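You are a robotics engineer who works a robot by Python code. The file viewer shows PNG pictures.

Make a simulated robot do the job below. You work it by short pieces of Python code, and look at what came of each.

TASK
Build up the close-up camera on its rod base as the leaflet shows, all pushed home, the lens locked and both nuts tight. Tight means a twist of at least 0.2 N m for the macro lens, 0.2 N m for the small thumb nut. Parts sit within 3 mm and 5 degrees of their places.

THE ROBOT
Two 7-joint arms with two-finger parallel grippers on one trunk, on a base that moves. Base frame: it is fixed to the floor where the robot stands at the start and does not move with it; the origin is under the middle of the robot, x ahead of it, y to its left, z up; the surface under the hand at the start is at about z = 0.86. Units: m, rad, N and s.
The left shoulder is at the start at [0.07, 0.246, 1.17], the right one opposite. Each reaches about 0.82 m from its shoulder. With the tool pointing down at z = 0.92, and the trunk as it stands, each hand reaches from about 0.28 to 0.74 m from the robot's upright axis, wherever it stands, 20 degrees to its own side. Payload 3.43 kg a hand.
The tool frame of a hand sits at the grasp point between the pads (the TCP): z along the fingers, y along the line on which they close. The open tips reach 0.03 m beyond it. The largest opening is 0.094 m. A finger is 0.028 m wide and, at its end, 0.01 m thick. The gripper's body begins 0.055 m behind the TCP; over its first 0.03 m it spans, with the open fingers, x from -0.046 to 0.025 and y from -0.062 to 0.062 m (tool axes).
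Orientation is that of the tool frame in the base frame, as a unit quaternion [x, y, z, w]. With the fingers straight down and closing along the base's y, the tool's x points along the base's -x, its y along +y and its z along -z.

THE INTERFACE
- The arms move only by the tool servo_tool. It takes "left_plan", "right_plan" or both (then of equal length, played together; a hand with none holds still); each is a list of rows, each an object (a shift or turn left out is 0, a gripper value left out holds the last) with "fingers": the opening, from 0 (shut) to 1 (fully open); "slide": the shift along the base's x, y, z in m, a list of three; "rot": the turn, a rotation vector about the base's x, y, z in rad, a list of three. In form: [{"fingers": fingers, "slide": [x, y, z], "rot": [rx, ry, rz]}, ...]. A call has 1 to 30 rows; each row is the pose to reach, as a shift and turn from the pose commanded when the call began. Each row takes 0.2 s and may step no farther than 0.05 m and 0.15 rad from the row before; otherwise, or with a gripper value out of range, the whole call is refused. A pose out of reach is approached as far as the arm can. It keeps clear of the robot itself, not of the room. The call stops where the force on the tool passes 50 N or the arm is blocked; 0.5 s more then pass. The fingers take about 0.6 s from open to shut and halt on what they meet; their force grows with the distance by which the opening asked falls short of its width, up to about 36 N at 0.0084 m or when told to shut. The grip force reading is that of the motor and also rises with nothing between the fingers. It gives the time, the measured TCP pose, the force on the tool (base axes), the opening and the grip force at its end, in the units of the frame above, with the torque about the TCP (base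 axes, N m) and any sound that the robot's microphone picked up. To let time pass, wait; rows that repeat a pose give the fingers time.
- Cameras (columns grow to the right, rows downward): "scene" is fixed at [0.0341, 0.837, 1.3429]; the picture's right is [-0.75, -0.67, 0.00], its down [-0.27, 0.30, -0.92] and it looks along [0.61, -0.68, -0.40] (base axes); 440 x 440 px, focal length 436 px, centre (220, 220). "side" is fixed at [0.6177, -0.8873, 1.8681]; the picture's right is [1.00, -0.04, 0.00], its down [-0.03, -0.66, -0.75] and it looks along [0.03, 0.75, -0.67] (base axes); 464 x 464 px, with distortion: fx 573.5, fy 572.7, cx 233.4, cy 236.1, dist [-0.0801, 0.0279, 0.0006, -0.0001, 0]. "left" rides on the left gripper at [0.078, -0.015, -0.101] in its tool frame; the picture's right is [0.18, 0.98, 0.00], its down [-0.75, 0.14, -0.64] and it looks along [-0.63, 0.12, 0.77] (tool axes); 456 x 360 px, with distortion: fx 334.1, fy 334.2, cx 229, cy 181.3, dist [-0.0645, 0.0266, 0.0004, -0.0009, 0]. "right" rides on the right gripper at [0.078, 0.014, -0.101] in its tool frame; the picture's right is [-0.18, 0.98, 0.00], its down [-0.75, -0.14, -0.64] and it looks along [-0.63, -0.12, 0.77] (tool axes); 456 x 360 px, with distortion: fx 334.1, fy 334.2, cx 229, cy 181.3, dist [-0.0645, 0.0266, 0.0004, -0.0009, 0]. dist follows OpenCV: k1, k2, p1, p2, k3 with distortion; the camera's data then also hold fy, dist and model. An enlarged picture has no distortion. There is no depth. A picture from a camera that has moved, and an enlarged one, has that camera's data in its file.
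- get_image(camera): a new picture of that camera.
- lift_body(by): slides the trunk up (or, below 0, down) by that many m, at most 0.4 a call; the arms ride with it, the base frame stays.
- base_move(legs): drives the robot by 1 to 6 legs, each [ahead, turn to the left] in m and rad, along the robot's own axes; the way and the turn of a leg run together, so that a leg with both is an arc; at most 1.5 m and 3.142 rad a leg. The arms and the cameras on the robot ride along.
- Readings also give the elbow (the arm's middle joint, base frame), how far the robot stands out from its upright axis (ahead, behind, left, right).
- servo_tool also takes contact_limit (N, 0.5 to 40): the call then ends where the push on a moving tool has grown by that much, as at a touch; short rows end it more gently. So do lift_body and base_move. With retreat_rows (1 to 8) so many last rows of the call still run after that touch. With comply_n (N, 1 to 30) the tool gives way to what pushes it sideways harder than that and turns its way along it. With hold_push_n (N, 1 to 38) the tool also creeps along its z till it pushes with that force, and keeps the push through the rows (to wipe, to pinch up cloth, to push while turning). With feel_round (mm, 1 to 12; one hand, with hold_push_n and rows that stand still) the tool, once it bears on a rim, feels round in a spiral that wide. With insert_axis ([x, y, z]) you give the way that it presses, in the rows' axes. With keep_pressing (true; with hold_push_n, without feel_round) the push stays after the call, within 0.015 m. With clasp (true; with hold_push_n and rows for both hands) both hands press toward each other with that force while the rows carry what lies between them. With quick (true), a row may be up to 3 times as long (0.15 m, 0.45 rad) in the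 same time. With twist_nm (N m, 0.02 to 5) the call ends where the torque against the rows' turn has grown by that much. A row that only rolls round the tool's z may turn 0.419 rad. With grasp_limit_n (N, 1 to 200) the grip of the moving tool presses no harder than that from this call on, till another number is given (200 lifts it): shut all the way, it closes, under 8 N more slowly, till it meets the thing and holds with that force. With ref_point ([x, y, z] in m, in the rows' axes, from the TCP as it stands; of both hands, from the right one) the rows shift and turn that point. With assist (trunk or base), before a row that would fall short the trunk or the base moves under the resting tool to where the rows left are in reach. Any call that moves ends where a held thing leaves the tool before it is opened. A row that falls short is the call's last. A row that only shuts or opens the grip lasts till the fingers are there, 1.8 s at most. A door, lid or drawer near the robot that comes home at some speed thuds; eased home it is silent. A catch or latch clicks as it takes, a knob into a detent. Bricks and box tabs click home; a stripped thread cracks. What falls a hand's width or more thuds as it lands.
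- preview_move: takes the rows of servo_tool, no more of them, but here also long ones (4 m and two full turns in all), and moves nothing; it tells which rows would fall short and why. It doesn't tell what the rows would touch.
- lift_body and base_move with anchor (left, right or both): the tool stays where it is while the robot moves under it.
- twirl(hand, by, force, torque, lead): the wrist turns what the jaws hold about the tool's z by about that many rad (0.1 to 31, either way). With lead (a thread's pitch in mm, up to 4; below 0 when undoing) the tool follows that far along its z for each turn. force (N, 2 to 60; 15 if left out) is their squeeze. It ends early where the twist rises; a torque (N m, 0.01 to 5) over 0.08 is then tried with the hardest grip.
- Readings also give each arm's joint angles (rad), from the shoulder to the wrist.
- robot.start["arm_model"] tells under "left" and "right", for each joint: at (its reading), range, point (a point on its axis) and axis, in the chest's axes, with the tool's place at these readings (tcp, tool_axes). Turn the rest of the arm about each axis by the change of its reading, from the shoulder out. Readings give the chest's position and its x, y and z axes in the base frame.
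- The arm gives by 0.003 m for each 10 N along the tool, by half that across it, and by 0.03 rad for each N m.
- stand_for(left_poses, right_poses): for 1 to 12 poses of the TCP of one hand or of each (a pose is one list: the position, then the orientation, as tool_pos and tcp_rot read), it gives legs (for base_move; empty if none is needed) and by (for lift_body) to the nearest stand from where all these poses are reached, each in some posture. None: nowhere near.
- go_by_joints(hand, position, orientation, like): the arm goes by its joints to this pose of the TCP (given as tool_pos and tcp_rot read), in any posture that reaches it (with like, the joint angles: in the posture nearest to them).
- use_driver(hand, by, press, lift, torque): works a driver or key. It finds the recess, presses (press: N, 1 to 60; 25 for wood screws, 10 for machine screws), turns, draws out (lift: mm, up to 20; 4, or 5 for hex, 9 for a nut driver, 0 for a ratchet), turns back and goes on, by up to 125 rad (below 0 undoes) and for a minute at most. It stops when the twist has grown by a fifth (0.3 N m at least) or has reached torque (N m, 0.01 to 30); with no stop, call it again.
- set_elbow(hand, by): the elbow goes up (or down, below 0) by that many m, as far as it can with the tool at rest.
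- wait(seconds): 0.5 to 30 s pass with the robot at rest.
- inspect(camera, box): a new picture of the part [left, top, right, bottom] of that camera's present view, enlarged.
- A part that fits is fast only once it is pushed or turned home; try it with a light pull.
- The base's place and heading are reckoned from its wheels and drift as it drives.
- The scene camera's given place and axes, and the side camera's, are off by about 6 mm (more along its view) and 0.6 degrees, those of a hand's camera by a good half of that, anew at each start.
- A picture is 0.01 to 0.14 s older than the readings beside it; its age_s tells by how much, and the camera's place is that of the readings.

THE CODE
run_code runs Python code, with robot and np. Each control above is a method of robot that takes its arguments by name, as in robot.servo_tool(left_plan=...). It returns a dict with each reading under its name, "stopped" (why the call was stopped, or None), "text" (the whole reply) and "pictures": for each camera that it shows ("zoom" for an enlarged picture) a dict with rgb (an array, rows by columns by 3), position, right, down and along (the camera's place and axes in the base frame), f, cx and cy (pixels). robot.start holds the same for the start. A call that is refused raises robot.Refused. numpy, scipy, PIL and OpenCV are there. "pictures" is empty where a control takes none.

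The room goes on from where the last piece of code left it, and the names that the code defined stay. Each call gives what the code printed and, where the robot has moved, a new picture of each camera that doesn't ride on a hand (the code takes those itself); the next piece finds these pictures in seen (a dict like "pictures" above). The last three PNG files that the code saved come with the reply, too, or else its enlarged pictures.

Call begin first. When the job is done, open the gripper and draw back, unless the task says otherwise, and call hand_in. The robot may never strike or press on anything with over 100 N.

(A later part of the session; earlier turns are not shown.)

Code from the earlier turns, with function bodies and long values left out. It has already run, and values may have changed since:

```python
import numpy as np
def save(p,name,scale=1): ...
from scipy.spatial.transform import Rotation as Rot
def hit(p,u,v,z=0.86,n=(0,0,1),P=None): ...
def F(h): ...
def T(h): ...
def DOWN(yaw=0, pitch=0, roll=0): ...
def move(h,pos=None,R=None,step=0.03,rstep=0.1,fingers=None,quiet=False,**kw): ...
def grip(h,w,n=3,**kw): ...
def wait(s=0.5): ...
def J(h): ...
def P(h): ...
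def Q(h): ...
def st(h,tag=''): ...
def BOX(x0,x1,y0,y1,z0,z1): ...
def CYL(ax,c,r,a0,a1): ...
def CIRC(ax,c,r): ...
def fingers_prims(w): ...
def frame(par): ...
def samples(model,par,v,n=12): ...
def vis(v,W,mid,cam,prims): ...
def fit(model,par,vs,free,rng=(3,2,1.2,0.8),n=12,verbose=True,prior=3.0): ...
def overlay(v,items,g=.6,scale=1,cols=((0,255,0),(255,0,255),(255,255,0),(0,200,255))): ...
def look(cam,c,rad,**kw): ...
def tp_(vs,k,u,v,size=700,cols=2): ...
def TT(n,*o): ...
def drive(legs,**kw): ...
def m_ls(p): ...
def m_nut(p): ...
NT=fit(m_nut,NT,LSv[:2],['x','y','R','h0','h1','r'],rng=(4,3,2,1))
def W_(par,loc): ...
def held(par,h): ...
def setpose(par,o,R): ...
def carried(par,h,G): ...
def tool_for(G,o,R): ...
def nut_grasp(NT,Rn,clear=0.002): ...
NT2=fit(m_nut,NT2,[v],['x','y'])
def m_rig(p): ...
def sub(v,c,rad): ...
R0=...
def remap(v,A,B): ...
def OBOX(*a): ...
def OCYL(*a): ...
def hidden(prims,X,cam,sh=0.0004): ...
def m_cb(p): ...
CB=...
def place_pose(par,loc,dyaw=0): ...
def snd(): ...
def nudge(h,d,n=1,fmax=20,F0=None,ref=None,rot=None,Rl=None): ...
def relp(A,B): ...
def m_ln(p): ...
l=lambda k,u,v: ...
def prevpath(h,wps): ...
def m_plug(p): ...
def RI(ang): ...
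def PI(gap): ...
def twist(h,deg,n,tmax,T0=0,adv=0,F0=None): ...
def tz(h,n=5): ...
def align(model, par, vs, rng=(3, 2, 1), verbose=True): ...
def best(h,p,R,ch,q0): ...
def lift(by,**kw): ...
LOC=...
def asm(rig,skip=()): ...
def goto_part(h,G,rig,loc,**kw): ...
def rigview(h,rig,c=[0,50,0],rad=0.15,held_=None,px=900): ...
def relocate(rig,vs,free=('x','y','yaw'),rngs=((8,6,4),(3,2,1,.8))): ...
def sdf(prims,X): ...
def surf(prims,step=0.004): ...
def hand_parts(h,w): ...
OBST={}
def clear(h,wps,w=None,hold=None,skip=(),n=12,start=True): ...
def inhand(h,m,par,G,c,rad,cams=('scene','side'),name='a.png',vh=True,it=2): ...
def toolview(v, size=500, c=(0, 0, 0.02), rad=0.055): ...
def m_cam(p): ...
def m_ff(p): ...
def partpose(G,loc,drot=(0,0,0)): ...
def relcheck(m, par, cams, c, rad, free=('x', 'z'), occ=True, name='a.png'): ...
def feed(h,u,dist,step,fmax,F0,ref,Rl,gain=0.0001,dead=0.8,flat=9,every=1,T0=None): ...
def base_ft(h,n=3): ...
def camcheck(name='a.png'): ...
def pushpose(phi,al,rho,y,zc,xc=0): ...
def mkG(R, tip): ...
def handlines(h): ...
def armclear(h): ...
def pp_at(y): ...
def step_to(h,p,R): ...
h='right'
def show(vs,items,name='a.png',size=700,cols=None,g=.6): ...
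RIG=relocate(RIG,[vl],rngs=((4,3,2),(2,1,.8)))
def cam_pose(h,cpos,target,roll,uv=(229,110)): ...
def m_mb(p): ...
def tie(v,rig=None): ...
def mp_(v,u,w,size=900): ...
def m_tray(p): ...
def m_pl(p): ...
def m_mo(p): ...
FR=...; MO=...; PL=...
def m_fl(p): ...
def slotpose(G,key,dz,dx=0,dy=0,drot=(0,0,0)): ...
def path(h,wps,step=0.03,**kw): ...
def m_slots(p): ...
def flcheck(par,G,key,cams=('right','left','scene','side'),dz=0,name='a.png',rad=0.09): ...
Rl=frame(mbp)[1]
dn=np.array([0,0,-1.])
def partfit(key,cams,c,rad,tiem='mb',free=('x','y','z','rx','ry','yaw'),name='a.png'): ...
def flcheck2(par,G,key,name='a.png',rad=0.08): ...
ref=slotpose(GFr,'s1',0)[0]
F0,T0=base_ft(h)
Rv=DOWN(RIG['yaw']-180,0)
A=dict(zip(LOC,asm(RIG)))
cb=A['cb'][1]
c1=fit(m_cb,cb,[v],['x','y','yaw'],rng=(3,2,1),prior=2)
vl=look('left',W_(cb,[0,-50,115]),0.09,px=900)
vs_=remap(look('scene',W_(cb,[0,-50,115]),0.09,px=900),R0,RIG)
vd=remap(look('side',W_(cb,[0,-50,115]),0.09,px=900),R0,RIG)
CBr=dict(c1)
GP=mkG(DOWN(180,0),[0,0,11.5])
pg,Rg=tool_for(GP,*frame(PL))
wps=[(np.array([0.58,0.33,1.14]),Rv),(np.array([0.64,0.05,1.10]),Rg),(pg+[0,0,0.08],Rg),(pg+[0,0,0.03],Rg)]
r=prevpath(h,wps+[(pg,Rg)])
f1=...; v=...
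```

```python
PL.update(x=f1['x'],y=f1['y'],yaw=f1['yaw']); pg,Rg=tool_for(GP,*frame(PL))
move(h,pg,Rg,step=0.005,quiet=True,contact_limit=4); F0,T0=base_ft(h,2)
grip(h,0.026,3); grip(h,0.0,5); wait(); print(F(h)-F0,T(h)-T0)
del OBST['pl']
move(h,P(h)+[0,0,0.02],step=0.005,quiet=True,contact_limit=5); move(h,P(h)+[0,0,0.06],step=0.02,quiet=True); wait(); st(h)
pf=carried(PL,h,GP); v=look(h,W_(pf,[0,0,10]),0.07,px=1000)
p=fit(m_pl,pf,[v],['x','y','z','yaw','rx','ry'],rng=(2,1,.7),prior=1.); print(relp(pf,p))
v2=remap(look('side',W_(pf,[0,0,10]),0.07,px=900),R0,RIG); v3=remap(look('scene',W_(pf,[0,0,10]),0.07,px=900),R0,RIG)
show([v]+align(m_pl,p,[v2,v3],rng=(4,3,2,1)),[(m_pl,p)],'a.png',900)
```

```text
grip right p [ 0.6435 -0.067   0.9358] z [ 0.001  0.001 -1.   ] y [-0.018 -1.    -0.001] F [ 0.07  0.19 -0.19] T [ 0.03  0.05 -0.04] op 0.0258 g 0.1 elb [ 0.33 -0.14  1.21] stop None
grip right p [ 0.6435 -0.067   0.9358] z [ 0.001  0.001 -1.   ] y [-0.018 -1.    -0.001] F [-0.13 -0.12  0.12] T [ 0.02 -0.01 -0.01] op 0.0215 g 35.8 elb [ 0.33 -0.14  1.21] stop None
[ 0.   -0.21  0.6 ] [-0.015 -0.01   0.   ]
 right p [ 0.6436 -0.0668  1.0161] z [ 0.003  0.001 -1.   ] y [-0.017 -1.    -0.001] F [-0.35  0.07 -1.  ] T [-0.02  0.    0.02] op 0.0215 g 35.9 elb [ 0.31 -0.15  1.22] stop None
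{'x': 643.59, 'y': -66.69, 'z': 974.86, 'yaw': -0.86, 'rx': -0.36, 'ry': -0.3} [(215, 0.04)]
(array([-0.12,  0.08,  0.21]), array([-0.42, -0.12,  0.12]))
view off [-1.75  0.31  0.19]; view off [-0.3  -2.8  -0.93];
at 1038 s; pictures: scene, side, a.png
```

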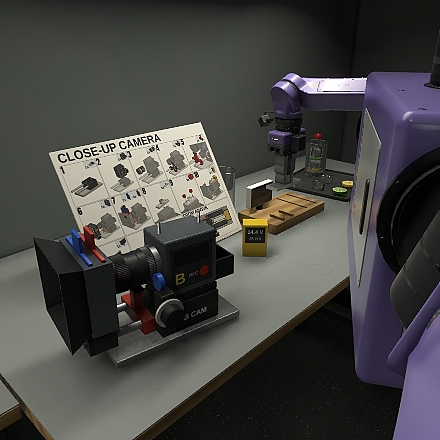

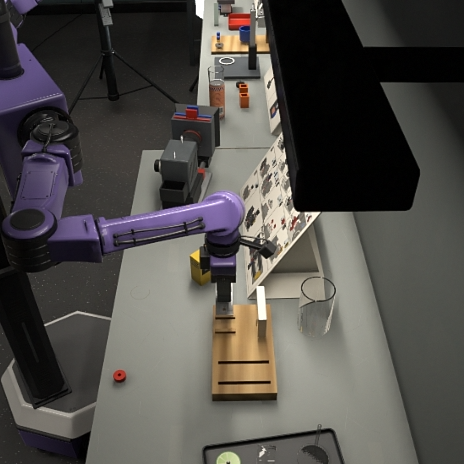

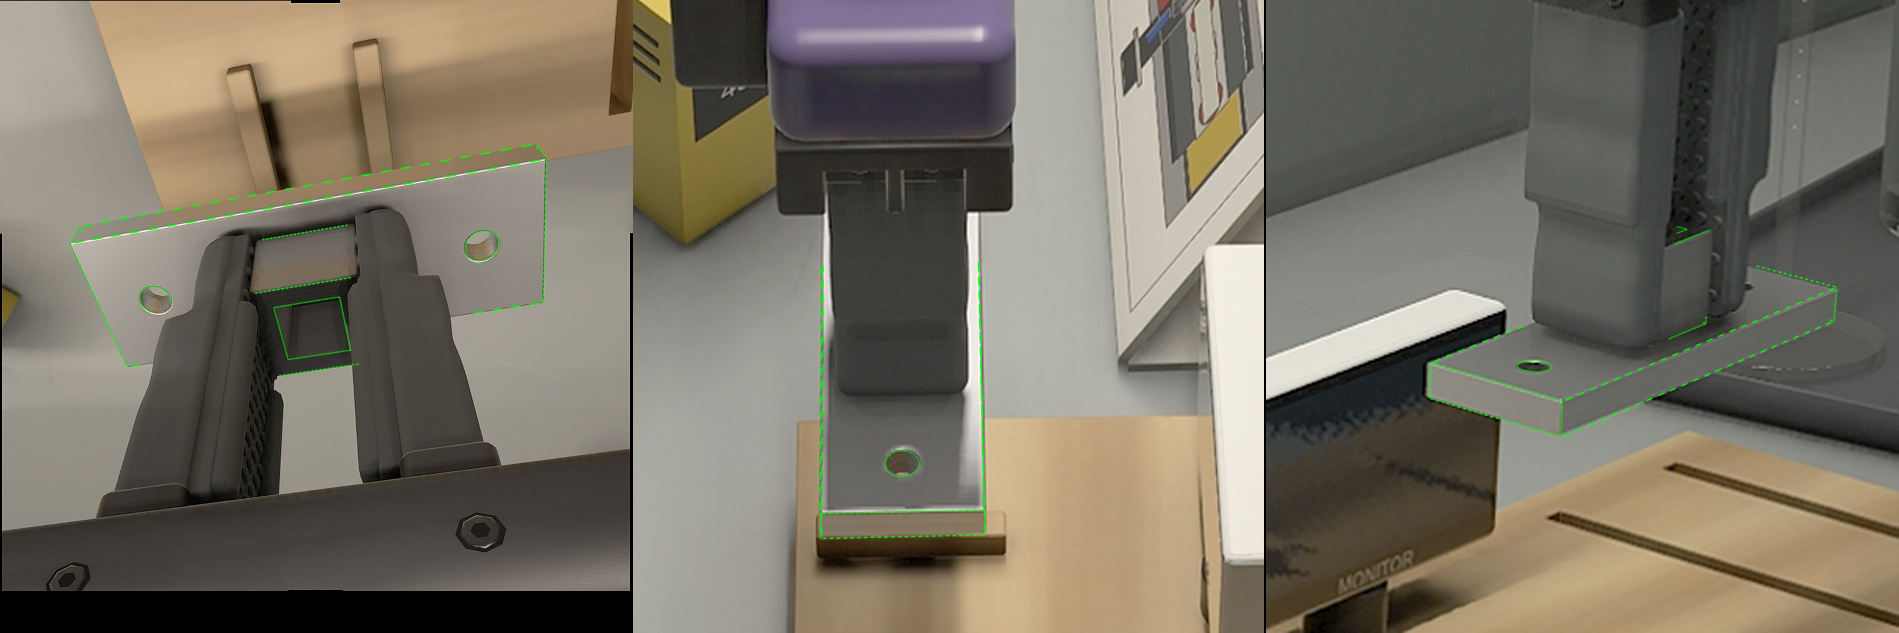

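```python
GPh=(held(p,h)[0],GP[1])
yc=-(CBr['s1']+CBr['s2'])/2
def platepose(dz,dx=0,dy=0): return tool_for(GPh,*place_pose(CBr,[dx,yc+dy,CBr['h']+dz]))
pp,Rp=platepose(30,-25)
wps=[(np.array([0.63,0.0,1.09]),Q(h)),(np.array([0.58,0.25,1.14]),Rp),(pp+[0,0,0.025],Rp),(pp,Rp)]
c=clear(h,wps,hold=(m_pl,PL,GPh),n=20); r=prevpath(h,wps)
if c>0.008 and 'every row' in r['text']:
    path(h,wps[:3],0.03); path(h,wps[3:],0.01,contact_limit=3); st(h)
    pf=carried(PL,h,GPh)
    v=look(h,W_(CBr,[0,yc,125]),0.08,px=1100); v['occ']=[(m_pl,pf)]
    c1=fit(m_cb,CBr,[v],['x','y','yaw'],rng=(2,1,.7),prior=2); print(relp(CBr,c1))
    show([v],[(m_cb,c1),(m_pl,pf)],'a.png',1100,g=.5)
```

```text
clear: [('held/cb', 13.7), ('fing/cb', 29.6), ('held/ln', 51.3), ('held/mo', 53.2), ('fing/mo', 61.0), ('fing/ln', 73.0)]
right every row is in reach
 right p [0.5095 0.4033 1.1157] z [-0.001  0.001 -1.   ] y [-0.214 -0.977 -0.001] F [ 0.12 -0.42 -0.54] T [ 0.   -0.04 -0.02] op 0.0215 g 36.2 elb [0.59 0.09 1.22] stop None
{'x': 544.07, 'y': 446.02, 'yaw': -12.15} [(267, 0.09)]
(array([ 0.04, -0.88,  0.  ]), array([0.  , 0.  , 0.17]))
at 1047 s; pictures: scene, side, a.png
```

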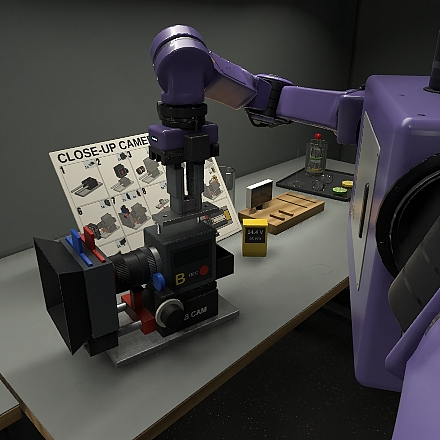

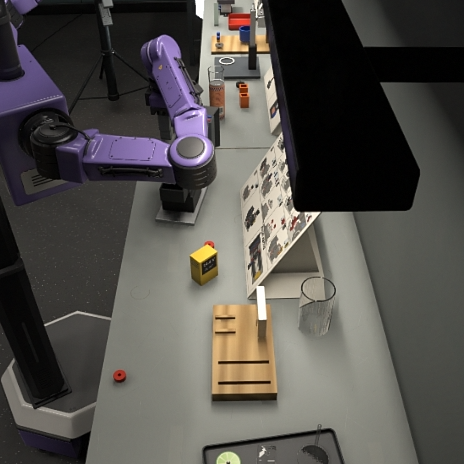

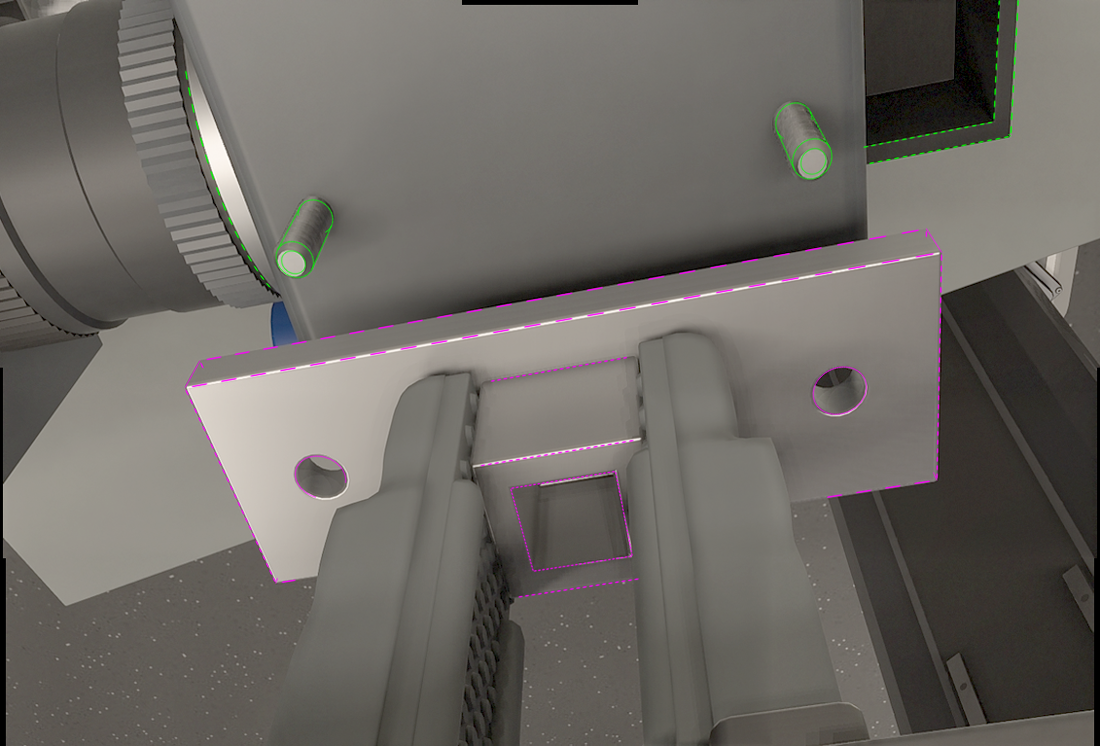

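```python
CBr=dict(c1); Rl=frame(CBr)[1]
move(h,*platepose(30),step=0.01,quiet=True); move(h,*platepose(22),step=0.004,quiet=True,contact_limit=3); wait()
ref=platepose(0)[0]; F0,T0=base_ft(h)
r=feed(h,dn,0.008,0.001,2.5,F0,ref,Rl,T0=T0,flat=3,every=1)
v=look(h,W_(CBr,[0,yc,135]),0.07,px=1100); save((255*(v['rgb']/255.)**.6).astype('uint8'),'a.png')
```

```text
cmd [-0.2  0.1 21.1] meas [-1.1 -0.1 21. ] F [-0.  -0.2 -0. ] T [-0.01 -0.01  0.04] 
cmd [-0.2  0.1 20.1] meas [-1.   0.1 20.6] F [-0.6 -0.4  0.4] T [-0.01 -0.02  0.03] 
cmd [-0.2  0.1 19.1] meas [ 0.3  1.2 19.1] F [ 0.1 -0.1  0.2] T [-0.    0.01  0.01] 
cmd [-0.2  0.1 18.1] meas [-0.9  0.4 17.6] F [ 0.  -0.1 -0. ] T [-0.01 -0.    0.05] 
cmd [-0.2  0.1 17.1] meas [-0.4  0.4 16.2] F [ 0.1 -0.2 -0.1] T [ 0.01 -0.03  0.03] 
cmd [-0.2  0.1 16.1] meas [-0.3  0.5 15.7] F [ 0.1 -0.  -0.3] T [ 0.   -0.02  0.02] 
cmd [-0.2  0.1 15.1] meas [-0.7  0.5 14.7] F [0.6 0.2 0.6] T [-0.02 -0.05  0.03] 
cmd [-0.2  0.1 14.1] meas [-0.   0.7 15.3] F [ 0.  -0.1  0. ] T [0.06 0.   0.03]
at 1058 s; pictures: scene, side, a.png
```

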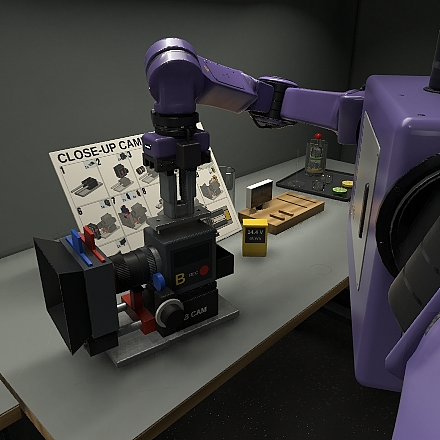

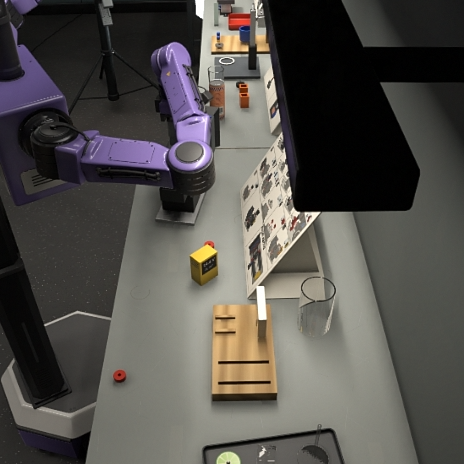

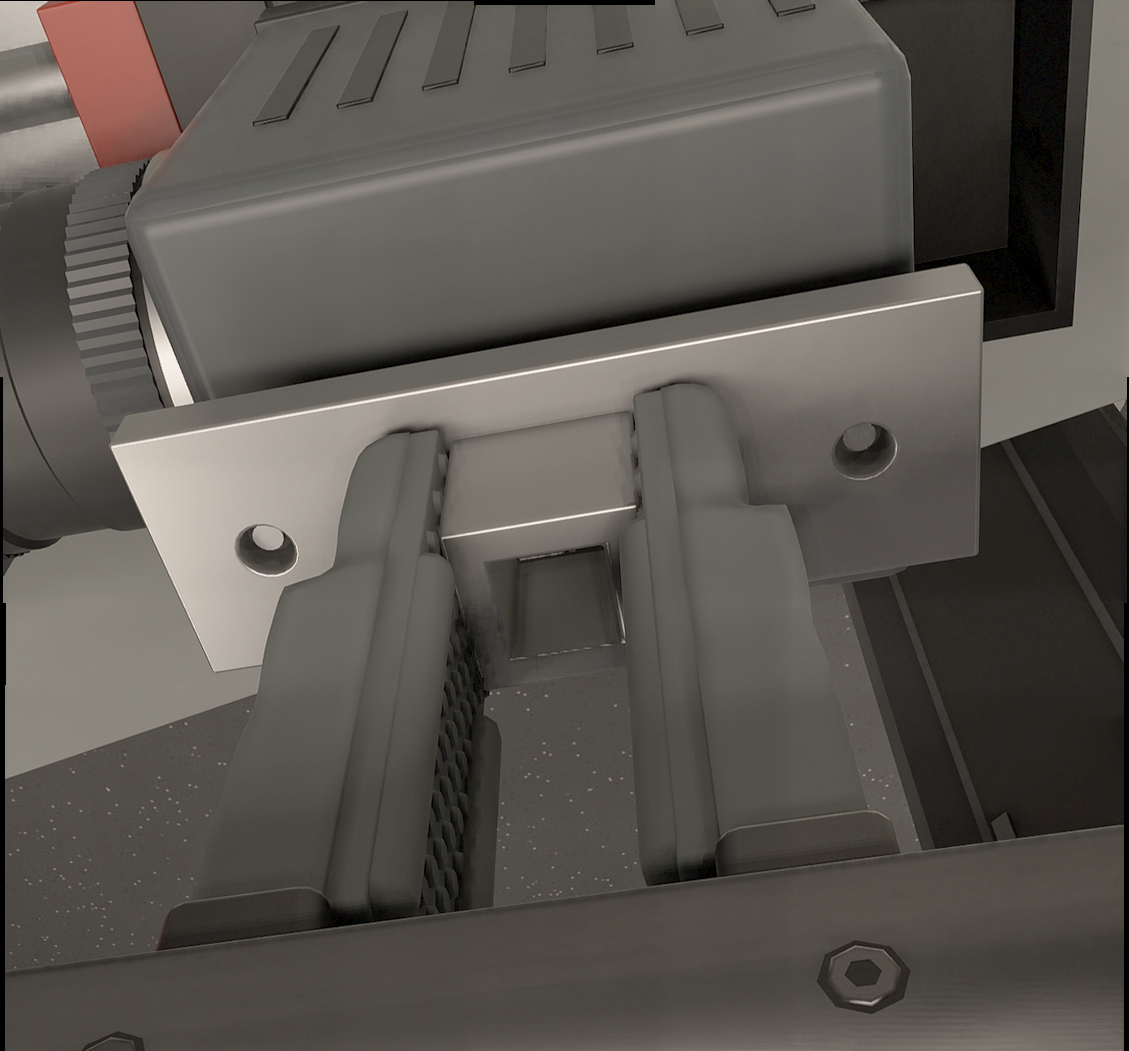

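```python
r=feed(h,dn,0.010,0.002,2.5,F0,ref,Rl,T0=T0,flat=3,every=2)
if r=='done': r=feed(h,dn,0.008,0.0008,4,F0,ref,Rl,T0=T0,flat=3,every=1)
v=look('scene',W_(CBr,[0,yc,125]),0.07,px=1100); save((255*(v['rgb']/255.)**.6).astype('uint8'),'a.png',1.5)
```

```text
cmd [-0.2  0.1 12.1] meas [-0.9  1.6 11.9] F [-0.1  0.1 -0.2] T [ 0.04 -0.01  0.06] 
cmd [-0.2  0.1  8.1] meas [-0.3  0.6  8.2] F [-0.2 -0.1  0.2] T [ 0.01 -0.03  0.02] 
cmd [-0.2  0.1  4.1] meas [ 0.1 -0.1  4.9] F [ 0.  -0.3 -0.1] T [ 0.   -0.01  0.03] 
cmd [-0.2  0.1  3.3] meas [0.2 0.  4.4] F [-0.4 -0.1 -0.2] T [0.   0.   0.04] 
cmd [-0.2  0.1  2.5] meas [-0.3 -0.2  2.4] F [-0.3 -0.2 -0.3] T [ 0.   -0.02  0.03] 
cmd [-0.2  0.1  1.7] meas [-0.2 -0.1  2. ] F [-0.  -0.5 -0.3] T [ 0.02 -0.04  0.05] 
cmd [-0.2  0.1  0.9] meas [1.2 1.  1.5] F [-0.4 -0.2  0.2] T [ 0.01 -0.04  0.03] 
cmd [-0.2  0.1  0.1] meas [ 0.9  1.1 -0.2] F [ 0.  -0.  -0.1] T [ 0.01 -0.01  0.06] 
cmd [-0.2  0.1 -0.7] meas [ 1.   1.3 -0.6] F [-0.1 -0.4  0.2] T [-0.03 -0.01  0.06] 
cmd [-0.2  0.1 -1.5] meas [-0.1  0.9 -0.4] F [-0.1 -0.1  0.6] T [0.04 0.01 0.04] 
cmd [-0.2  0.1 -2.3] meas [ 0.2  0.6 -0.7] F [ 0.5 -0.8  3.6] T [0.11 0.05 0.04] 
cmd [-0.2  0.1 -3.1] meas [ 0.2  0.6 -0.8] F [ 0.4 -0.8  3.2] T [0.06 0.04 0.04] 
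cmd [-0.2  0.  -3.9] meas [ 0.2  0.6 -0.8] F [ 0.9 -1.   6.7] T [0.06 0.05 0.06]
at 1068 s; pictures: scene, side, a.png
```

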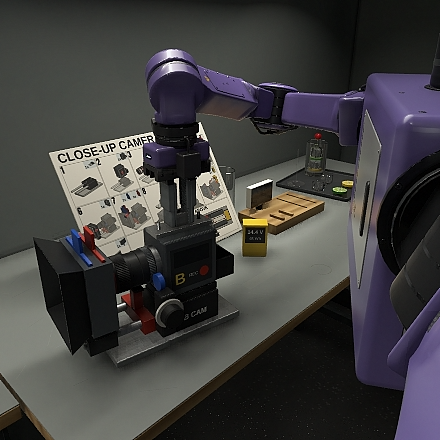

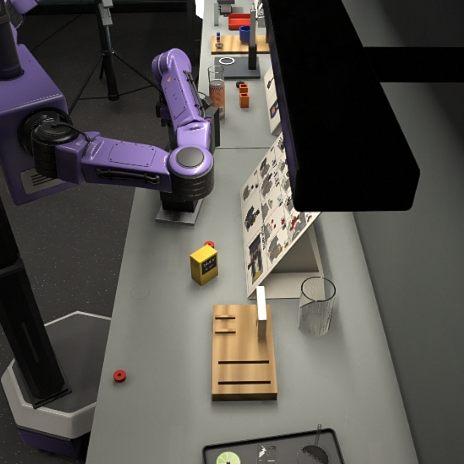

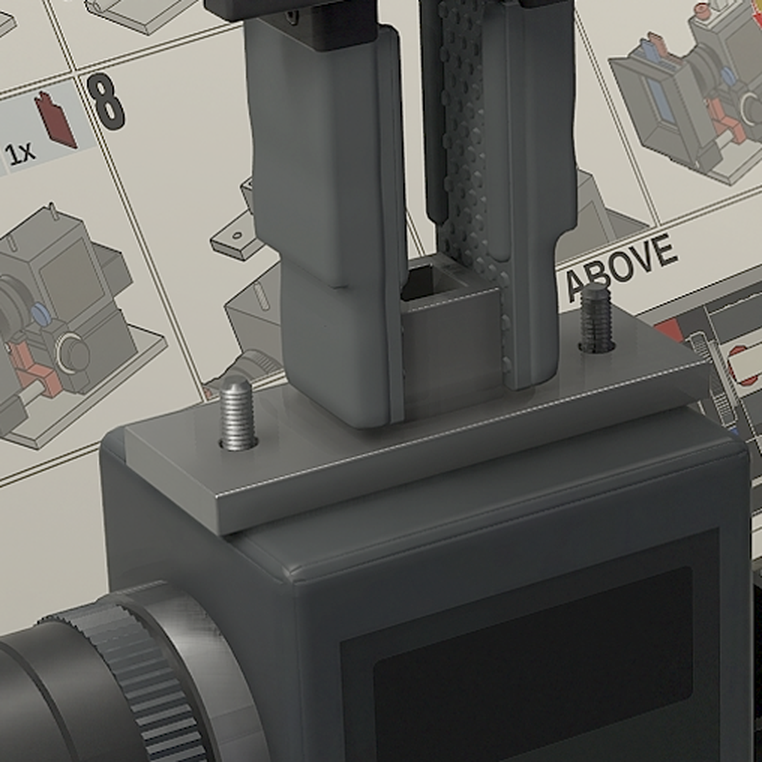

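```python
nudge(h,[0,0,0.0022],1,F0=F0,ref=ref,Rl=Rl); grip(h,0.029,4)
move(h,P(h)+[0,0,0.035],step=0.008,quiet=True,contact_limit=3); wait()
t_cb=LOC['cb'][2]
LOC['pl']=(m_pl,dict(PL,rx=0,ry=0),t_cb+np.array([0,yc,CB['h']]),Rot.identity())
v=look(h,W_(CBr,[0,yc,125]),0.08,px=1100)
p0_=setpose(PL,*place_pose(CBr,[0,yc,CBr['h']-0.5])); v['occ']=[(m_pl,p0_)]
c1=fit(m_cb,CBr,[v],['x','y','yaw'],rng=(2,1,.7),prior=2); v['occ']=[]; p1=fit(m_pl,p0_,[v],['x','y','yaw'],rng=(2,1,.7),prior=2)
print(relp(CBr,c1),relp(c1,p1),yc); show([v],[(m_pl,p1)],'a.png',1000,g=.55)
print(NT,NT2)
```

```text
cmd [-0.2  0.  -1.7] meas [ 0.5  0.6 -0.2] F [-0.6  0.   2.1] T [0.12 0.03 0.04] op 0.0215 []
grip right p [0.5335 0.3972 1.084 ] z [ 0.001 -0.001 -1.   ] y [-0.212 -0.977  0.001] F [ 0.16 -0.14  0.05] T [ 0.01 -0.02  0.02] op 0.0287 g 0.0 elb [0.58 0.08 1.2 ] stop None
{'x': 544.59, 'y': 446.42, 'yaw': -12.2} [(205, 0.09)]
{'x': 534.77, 'y': 397.36, 'yaw': -12.27} [(308, 0.07)]
(array([0.43, 0.49, 0.  ]), array([ 0.  ,  0.  , -0.05])) (array([  0.78, -50.02, 114.31]), array([ 0.  ,  0.  , -0.06])) -49.8970847094412
{'x': 923.8, 'y': -198.5, 'z': np.float64(859.7958218178763), 'yaw': 0, 'R': np.float64(12.649401775323188), 'h0': np.float64(5.551270528293223), 'h1': np.float64(15.87176426490981), 'r': np.float64(3.2549988053332926), 'R0': 7} {'x': np.float64(608.8543761802441), 'y': np.float64(216.09225975269894), 'z': np.float64(859.7958218178763), 'yaw': 0, 'R': np.float64(12.649401775323188), 'h0': np.float64(5.551270528293223), 'h1': np.float64(15.87176426490981), 'r': np.float64(3.2549988053332926), 'R0': 7}
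at 1073 s; pictures: scene, side, a.png
```

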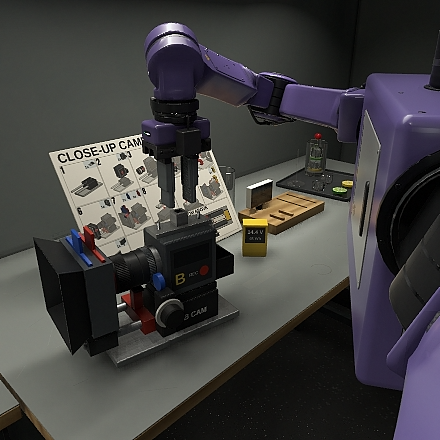

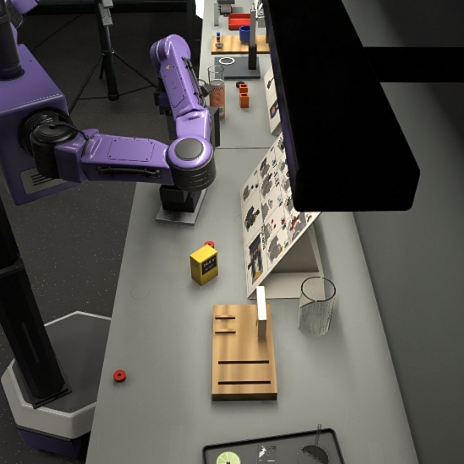

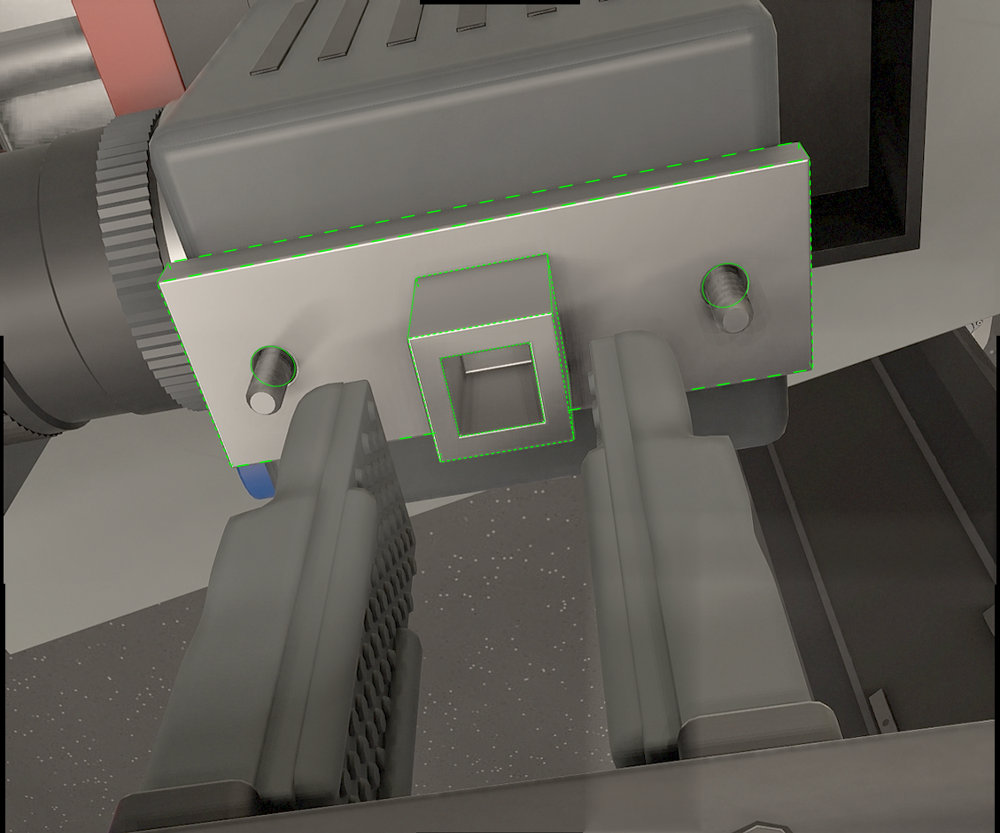

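```python
Rn=DOWN(RIG['yaw']-90,0)
wps=[(P(h)+[0,0,0.025],Q(h)),(np.array([0.63,0.22,1.12]),DOWN(-185,0)),(np.array([0.63,0.16,1.06]),DOWN(-185,0))]
c=clear(h,wps,w=0.06); r=prevpath(h,wps)
path(h,wps[:1]); path(h,wps[1:],0.03,fingers=0.7); vN1=look(h,[0.605,0.16,0.89],0.12,px=1000)
wps=[(np.array([0.61,0.17,1.06]),Rn)]
c=clear(h,wps); path(h,wps); vN2=look(h,[0.605,0.16,0.89],0.12,px=1000)
show([vN1,vN2],[(m_nut,NT2)],'a.png',950)
```

```text
clear: [('fing/pl', 24.2), ('fing/cb', 27.4), ('fing/ln', 68.0), ('fing/ff', 95.1), ('palm/pl', 99.6), ('fing/fr', 105.7)]
right every row is in reach
clear: [('fing/cb', 118.9), ('palm/cb', 136.8), ('palm/pl', 139.4), ('cam/cb', 139.7), ('fing/pl', 142.5), ('cam/pl', 145.4)]
at 1082 s; pictures: scene, side, a.png
```

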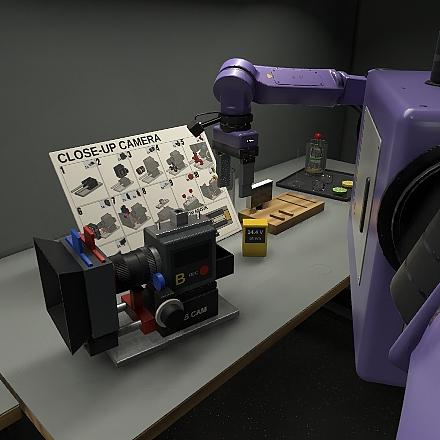

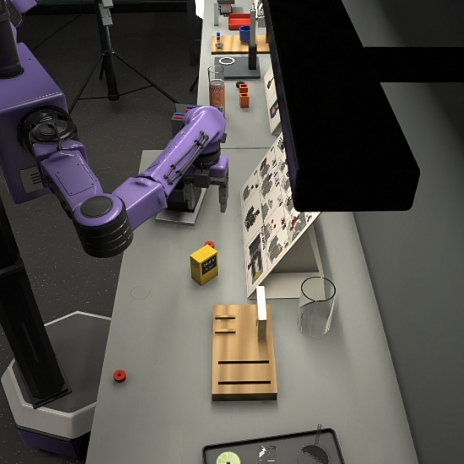

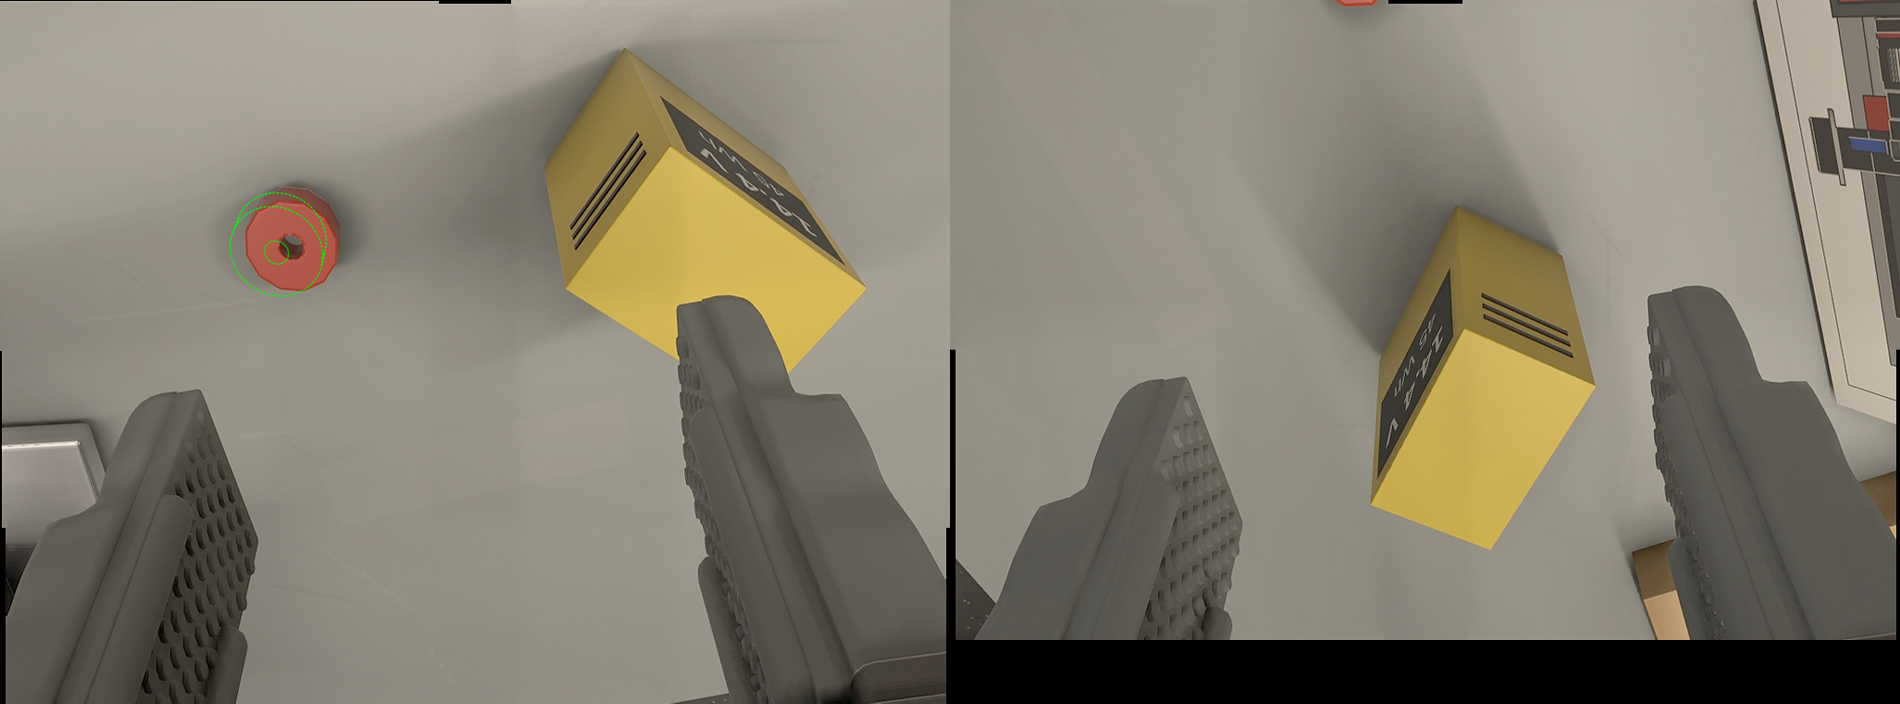

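```python
B=[TT('c1',mp_(vN1,567,289,950),mp_(vN2,1465-950,329,950)),TT('c2',mp_(vN1,671,148,950),mp_(vN2,1595-950,385,950)),TT('c3',mp_(vN1,866,288,950),mp_(vN2,1491-950,549,950))]
cen=(B[0]+B[2])/2; dx=B[2]-B[1]
def m_bt(p): return [BOX(-p['w'],p['w'],-p['t'],p['t'],0,p['h'])]
BT=dict(x=cen[0]*1e3,y=cen[1]*1e3,z=860.,yaw=np.degrees(np.arctan2(dx[1],dx[0])),w=np.linalg.norm(dx)*500,t=np.linalg.norm(B[1]-B[0])*500,h=cen[2]*1e3-860)
for v in(vN1,vN2): v['occ']=[]
BT=fit(m_bt,BT,[vN1,vN2],['x','y','yaw','w','t','h'],rng=(2,1,.7)); OBST['bt']=(m_bt,BT)
c=hit(*mp_(vN1,292,246,950),z=0.8758); print(c); N2=dict(NT2,x=c[0]*1e3,y=c[1]*1e3)
N2=fit(m_nut,N2,[vN1],['x','y'],rng=(2,1,.7))
GN=mkG(DOWN(0,0),[0,0,3.0])
def nutat(N,yaw): return tool_for(GN,frame(N)[0],Rot.from_euler('z',yaw,degrees=True))
pg,Rg=nutat(N2,RIG['yaw']-90)
wps=[(pg+[0,0,0.12],Rg),(pg+[0,0,0.035],Rg)]; c=clear(h,wps+[(pg,Rg)],w=0.04); r=prevpath(h,wps+[(pg,Rg)])
path(h,wps,0.02,fingers=0.42); v=look(h,W_(N2,[0,0,10]),0.04,px=900); v['occ']=[]
n1=fit(m_nut,N2,[v],['x','y'],rng=(2,1,.7)); show([v,vN1,vN2],[(m_nut,n1),(m_bt,BT)],'a.png',950)
```

```text
c1 [606.5 140.1 941.4] [0.37, 0.37]
c2 [629.8 113.9 941. ] [0.26, 0.26]
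c3 [589.   77.3 941.6] [0.49, 0.49]
{'x': 597.2, 'y': 108.4, 'yaw': -138.4, 'w': 27.8, 't': 17.72, 'h': 81.53} [(96, 0.19), (104, 0.11)]
[0.6095 0.2113 0.8758]
{'x': 608.96, 'y': 211.71} [(115, 0.04)]
clear: [('fing/table', 2.8), ('palm/bt', 25.4), ('palm/cb', 52.3), ('fing/bt', 55.8), ('fing/rig', 68.0), ('cam/cb', 71.2)]
right every row is in reach
{'x': 609.05, 'y': 212.73} [(115, 0.08)]
at 1086 s; pictures: scene, side, a.png
```

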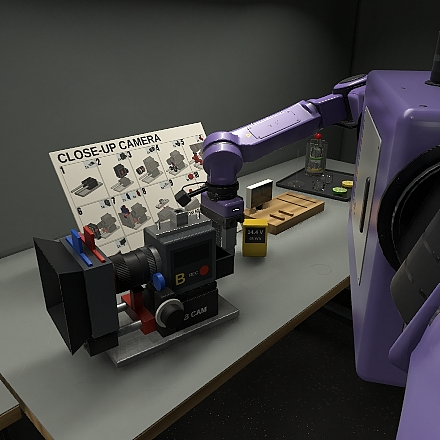

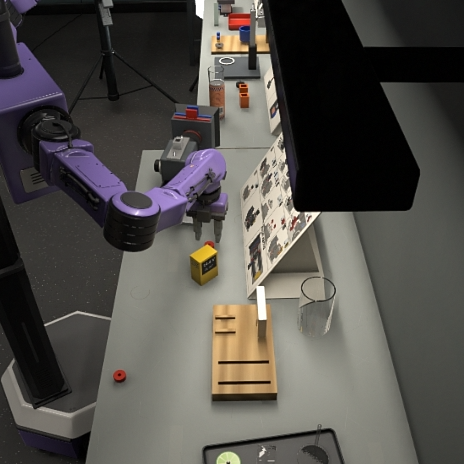

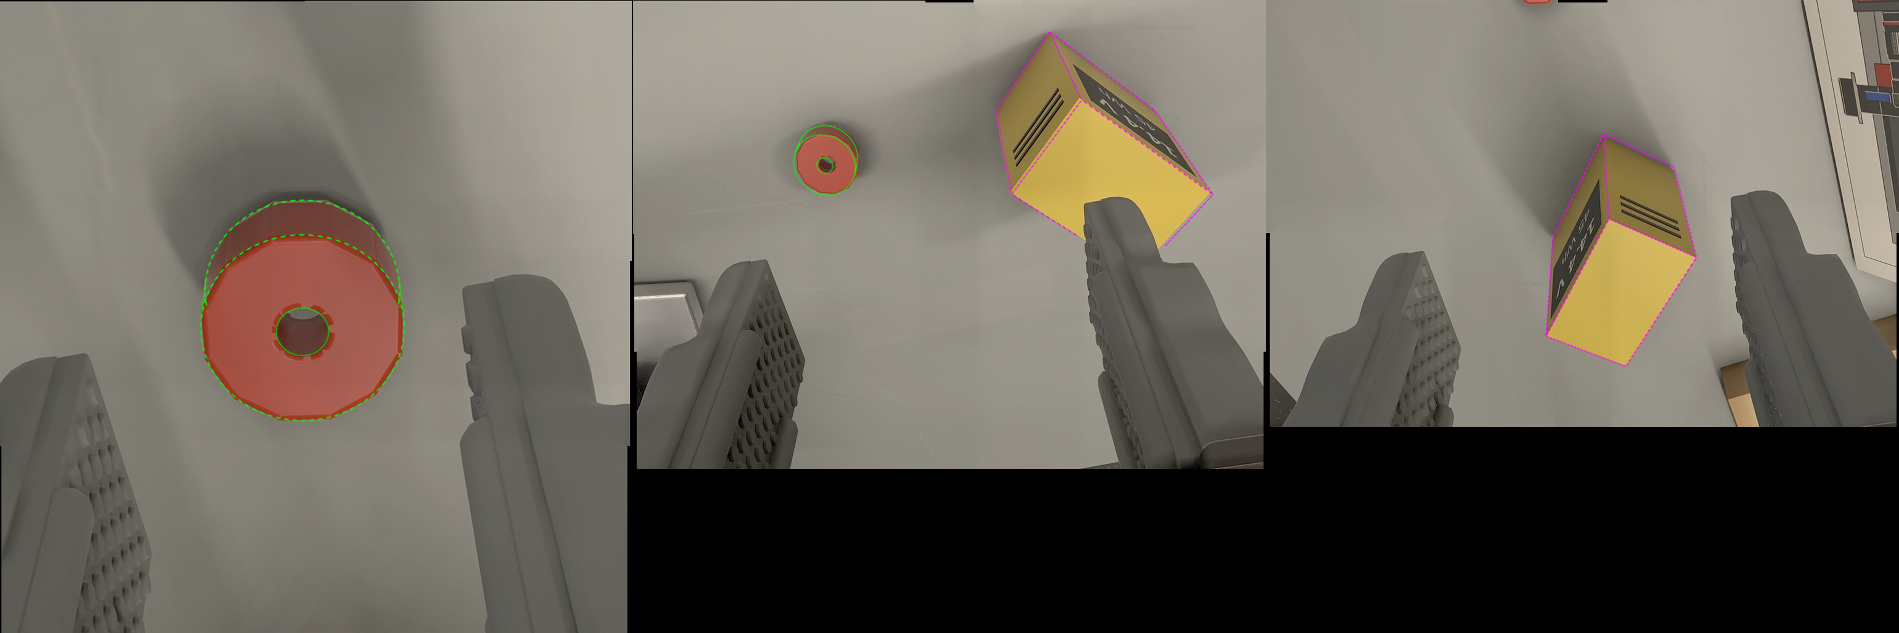

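```python
N2.update(x=n1['x'],y=(n1['y']*2+N2['y'])/3); pg,Rg=nutat(N2,RIG['yaw']-90)
move(h,pg+[0,0,0.012],Rg,step=0.008,quiet=True,fingers=0.35); move(h,pg,Rg,step=0.004,quiet=True,contact_limit=4); F0,T0=base_ft(h,2)
grip(h,0.029,3); grip(h,0.0,5,grasp_limit_n=20); wait(); print(F(h)-F0,T(h)-T0)
move(h,P(h)+[0,0,0.06],step=0.015,quiet=True); wait(); st(h)
pf=carried(N2,h,GN); v=look(h,W_(pf,[0,0,10]),0.035,px=900); v['occ']=[]
p=fit(m_nut,pf,[v],['x','y'],rng=(2,1,.7),prior=1.); print(relp(pf,p))
v2=remap(look('side',W_(pf,[0,0,10]),0.04,px=900),R0,RIG); v3=remap(look('scene',W_(pf,[0,0,10]),0.04,px=900),R0,RIG)
show([v,v2,v3],[(m_nut,p)],'a.png',900); GNh=held(p,h)
```

```text
grip right p [0.6091 0.2127 0.8929] z [-0.  0. -1.] y [ 0.977 -0.211 -0.   ] F [ 0.2   0.19 -0.42] T [-0.02  0.01  0.02] op 0.0288 g 0.1 elb [ 0.49 -0.08  1.2 ] stop None
grip right p [0.6091 0.2127 0.8929] z [-0.  0. -1.] y [ 0.977 -0.211 -0.   ] F [-0.06  0.08  0.05] T [ 0.02  0.01 -0.03] op 0.0235 g 17.6 elb [ 0.49 -0.08  1.2 ] stop None
[ 0.015 -0.24   0.11 ] [ 0.01  -0.08   0.005]
 right p [0.6092 0.2125 0.9528] z [-0.001  0.    -1.   ] y [ 0.978 -0.21  -0.001] F [ 0.21 -0.07  0.06] T [-0.01 -0.03 -0.01] op 0.0235 g 17.7 elb [ 0.47 -0.09  1.21] stop None
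{'x': 609.07, 'y': 211.85} [(68, 0.07)]
(array([0.66, 0.02, 0.  ]), array([0., 0., 0.]))
at 1095 s; pictures: scene, side, a.png
```

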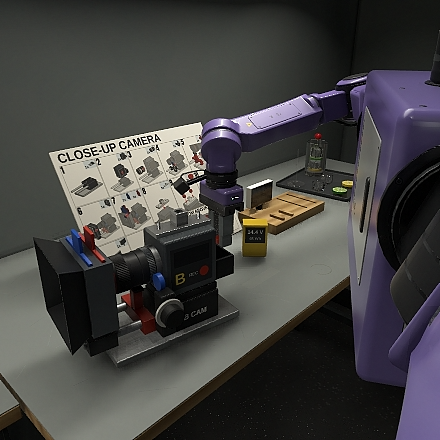

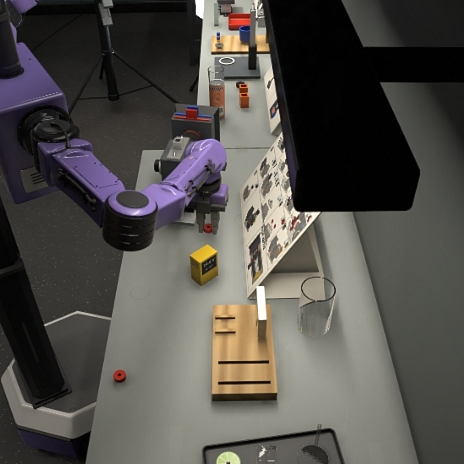

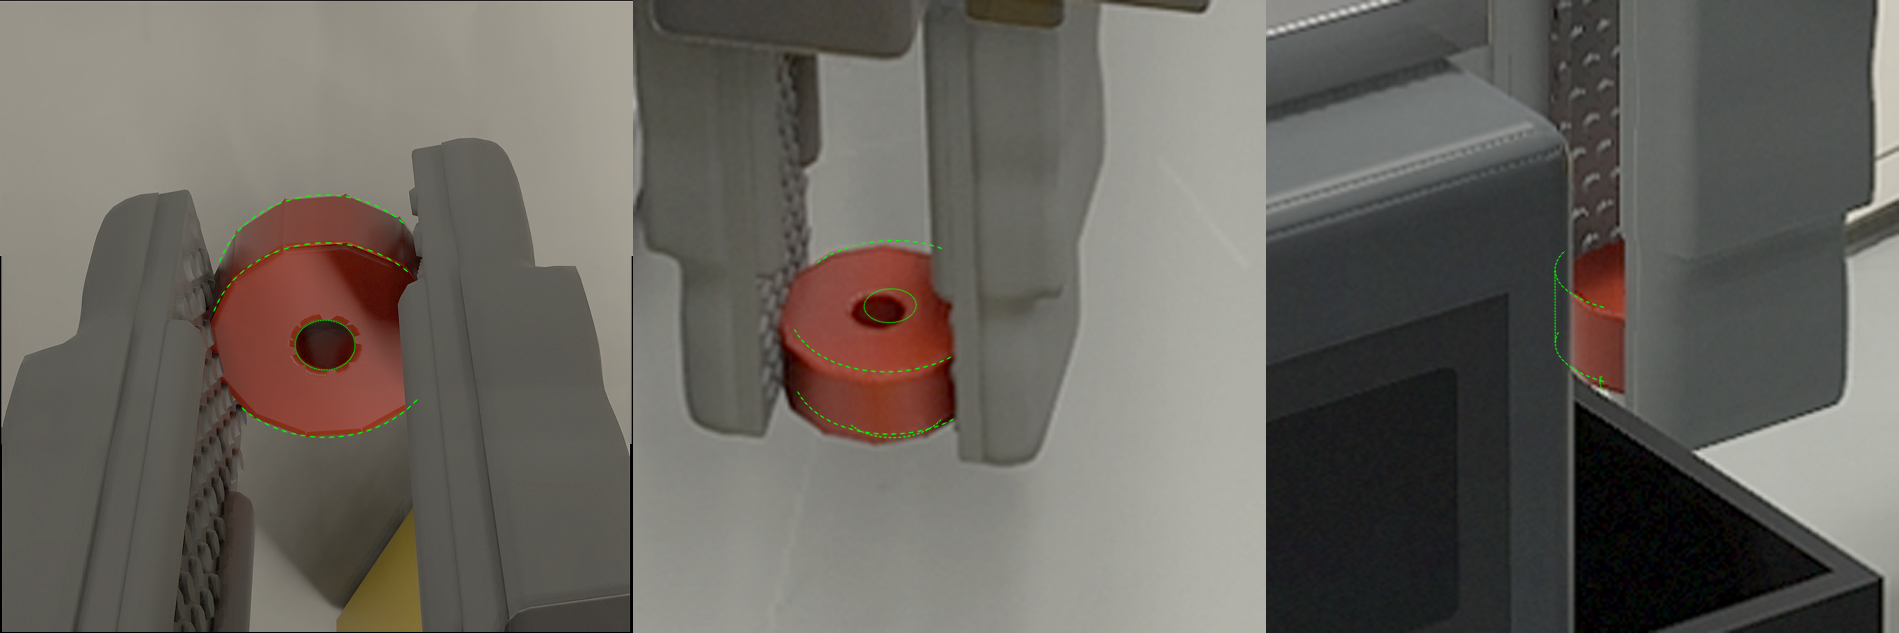

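```python
LOC['pl']=(m_pl,dict(PL,rx=0,ry=0),t_cb+np.array([0.3,yc,CB['h']-0.4]),Rot.identity())
def m_top(p):  # plate with the studs, origin at the plate's underside
    return m_pl(p)+[q for s in(-1,1) for q in(CYL(2,[p['ox'],s*38.05+p['oy'],0],2.8,p['t'],p['sh']-1),CIRC(2,[p['ox'],s*38.05+p['oy'],p['sh']],1.85))]
TP=setpose(dict(PL,ox=0.,oy=0.,sh=18.8),*place_pose(CBr,[0.4,yc+0.3,CBr['h']-0.5]))
def studpose(s,dz,dx=0,dy=0,ang=0,G=None):   # dz: nut's underside over the plate's top
    o=W_(TP,[TP['ox']+dx,s*38.05+TP['oy']+dy,TP['t']+dz]); return tool_for(G or GNh,o,Rot.from_euler('z',TP['yaw']-90+ang,degrees=True))
ph,Rh=studpose(-1,16,dy=-22)
wps=[(np.array([0.60,0.23,1.08]),Rh),(np.array([0.56,0.29,1.13]),Rh),(ph+[0,0,0.03],Rh),(ph,Rh)]
c=clear(h,wps,hold=(m_nut,N2,GNh),n=20); r=prevpath(h,wps)
if c>0.005 and 'every row' in r['text']:
    path(h,wps[:3],0.03); path(h,wps[3:],0.01,contact_limit=3); st(h); print(J(h))
    pf=carried(N2,h,GNh); v=look(h,W_(TP,[0,-35,20]),0.05,px=1100); v['occ']=[(m_nut,pf)]
    t1=fit(m_top,TP,[v],['x','y','yaw','ox','oy'],rng=(2,1,.7),prior=2); print(relp(TP,t1))
    show([v],[(m_top,t1),(m_nut,pf)],'a.png',1100,g=.55); vk1=v
```

```text
clear: [('held/cb', 13.6), ('fing/cb', 14.1), ('held/pl', 16.0), ('fing/pl', 18.9), ('fing/bt', 56.5), ('palm/cb', 59.3)]
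right every row is in reach
 right p [0.5214 0.3394 1.1014] z [ 0.001  0.    -1.   ] y [ 0.978 -0.211  0.   ] F [-0.16 -0.06 -0.69] T [ 0.04 -0.02 -0.02] op 0.0235 g 17.5 elb [0.56 0.01 1.23] stop None
[ 1.62   1.084  1.761  2.334  1.011  2.135 -0.321]
{'x': 533.58, 'y': 397.65, 'yaw': -12.18, 'ox': -0.16, 'oy': 0.1} [(238, 0.11)]
(array([-0.47,  0.1 ,  0.  ]), array([ 0.  ,  0.  , -0.03]))
at 1103 s; pictures: scene, side, a.png
```

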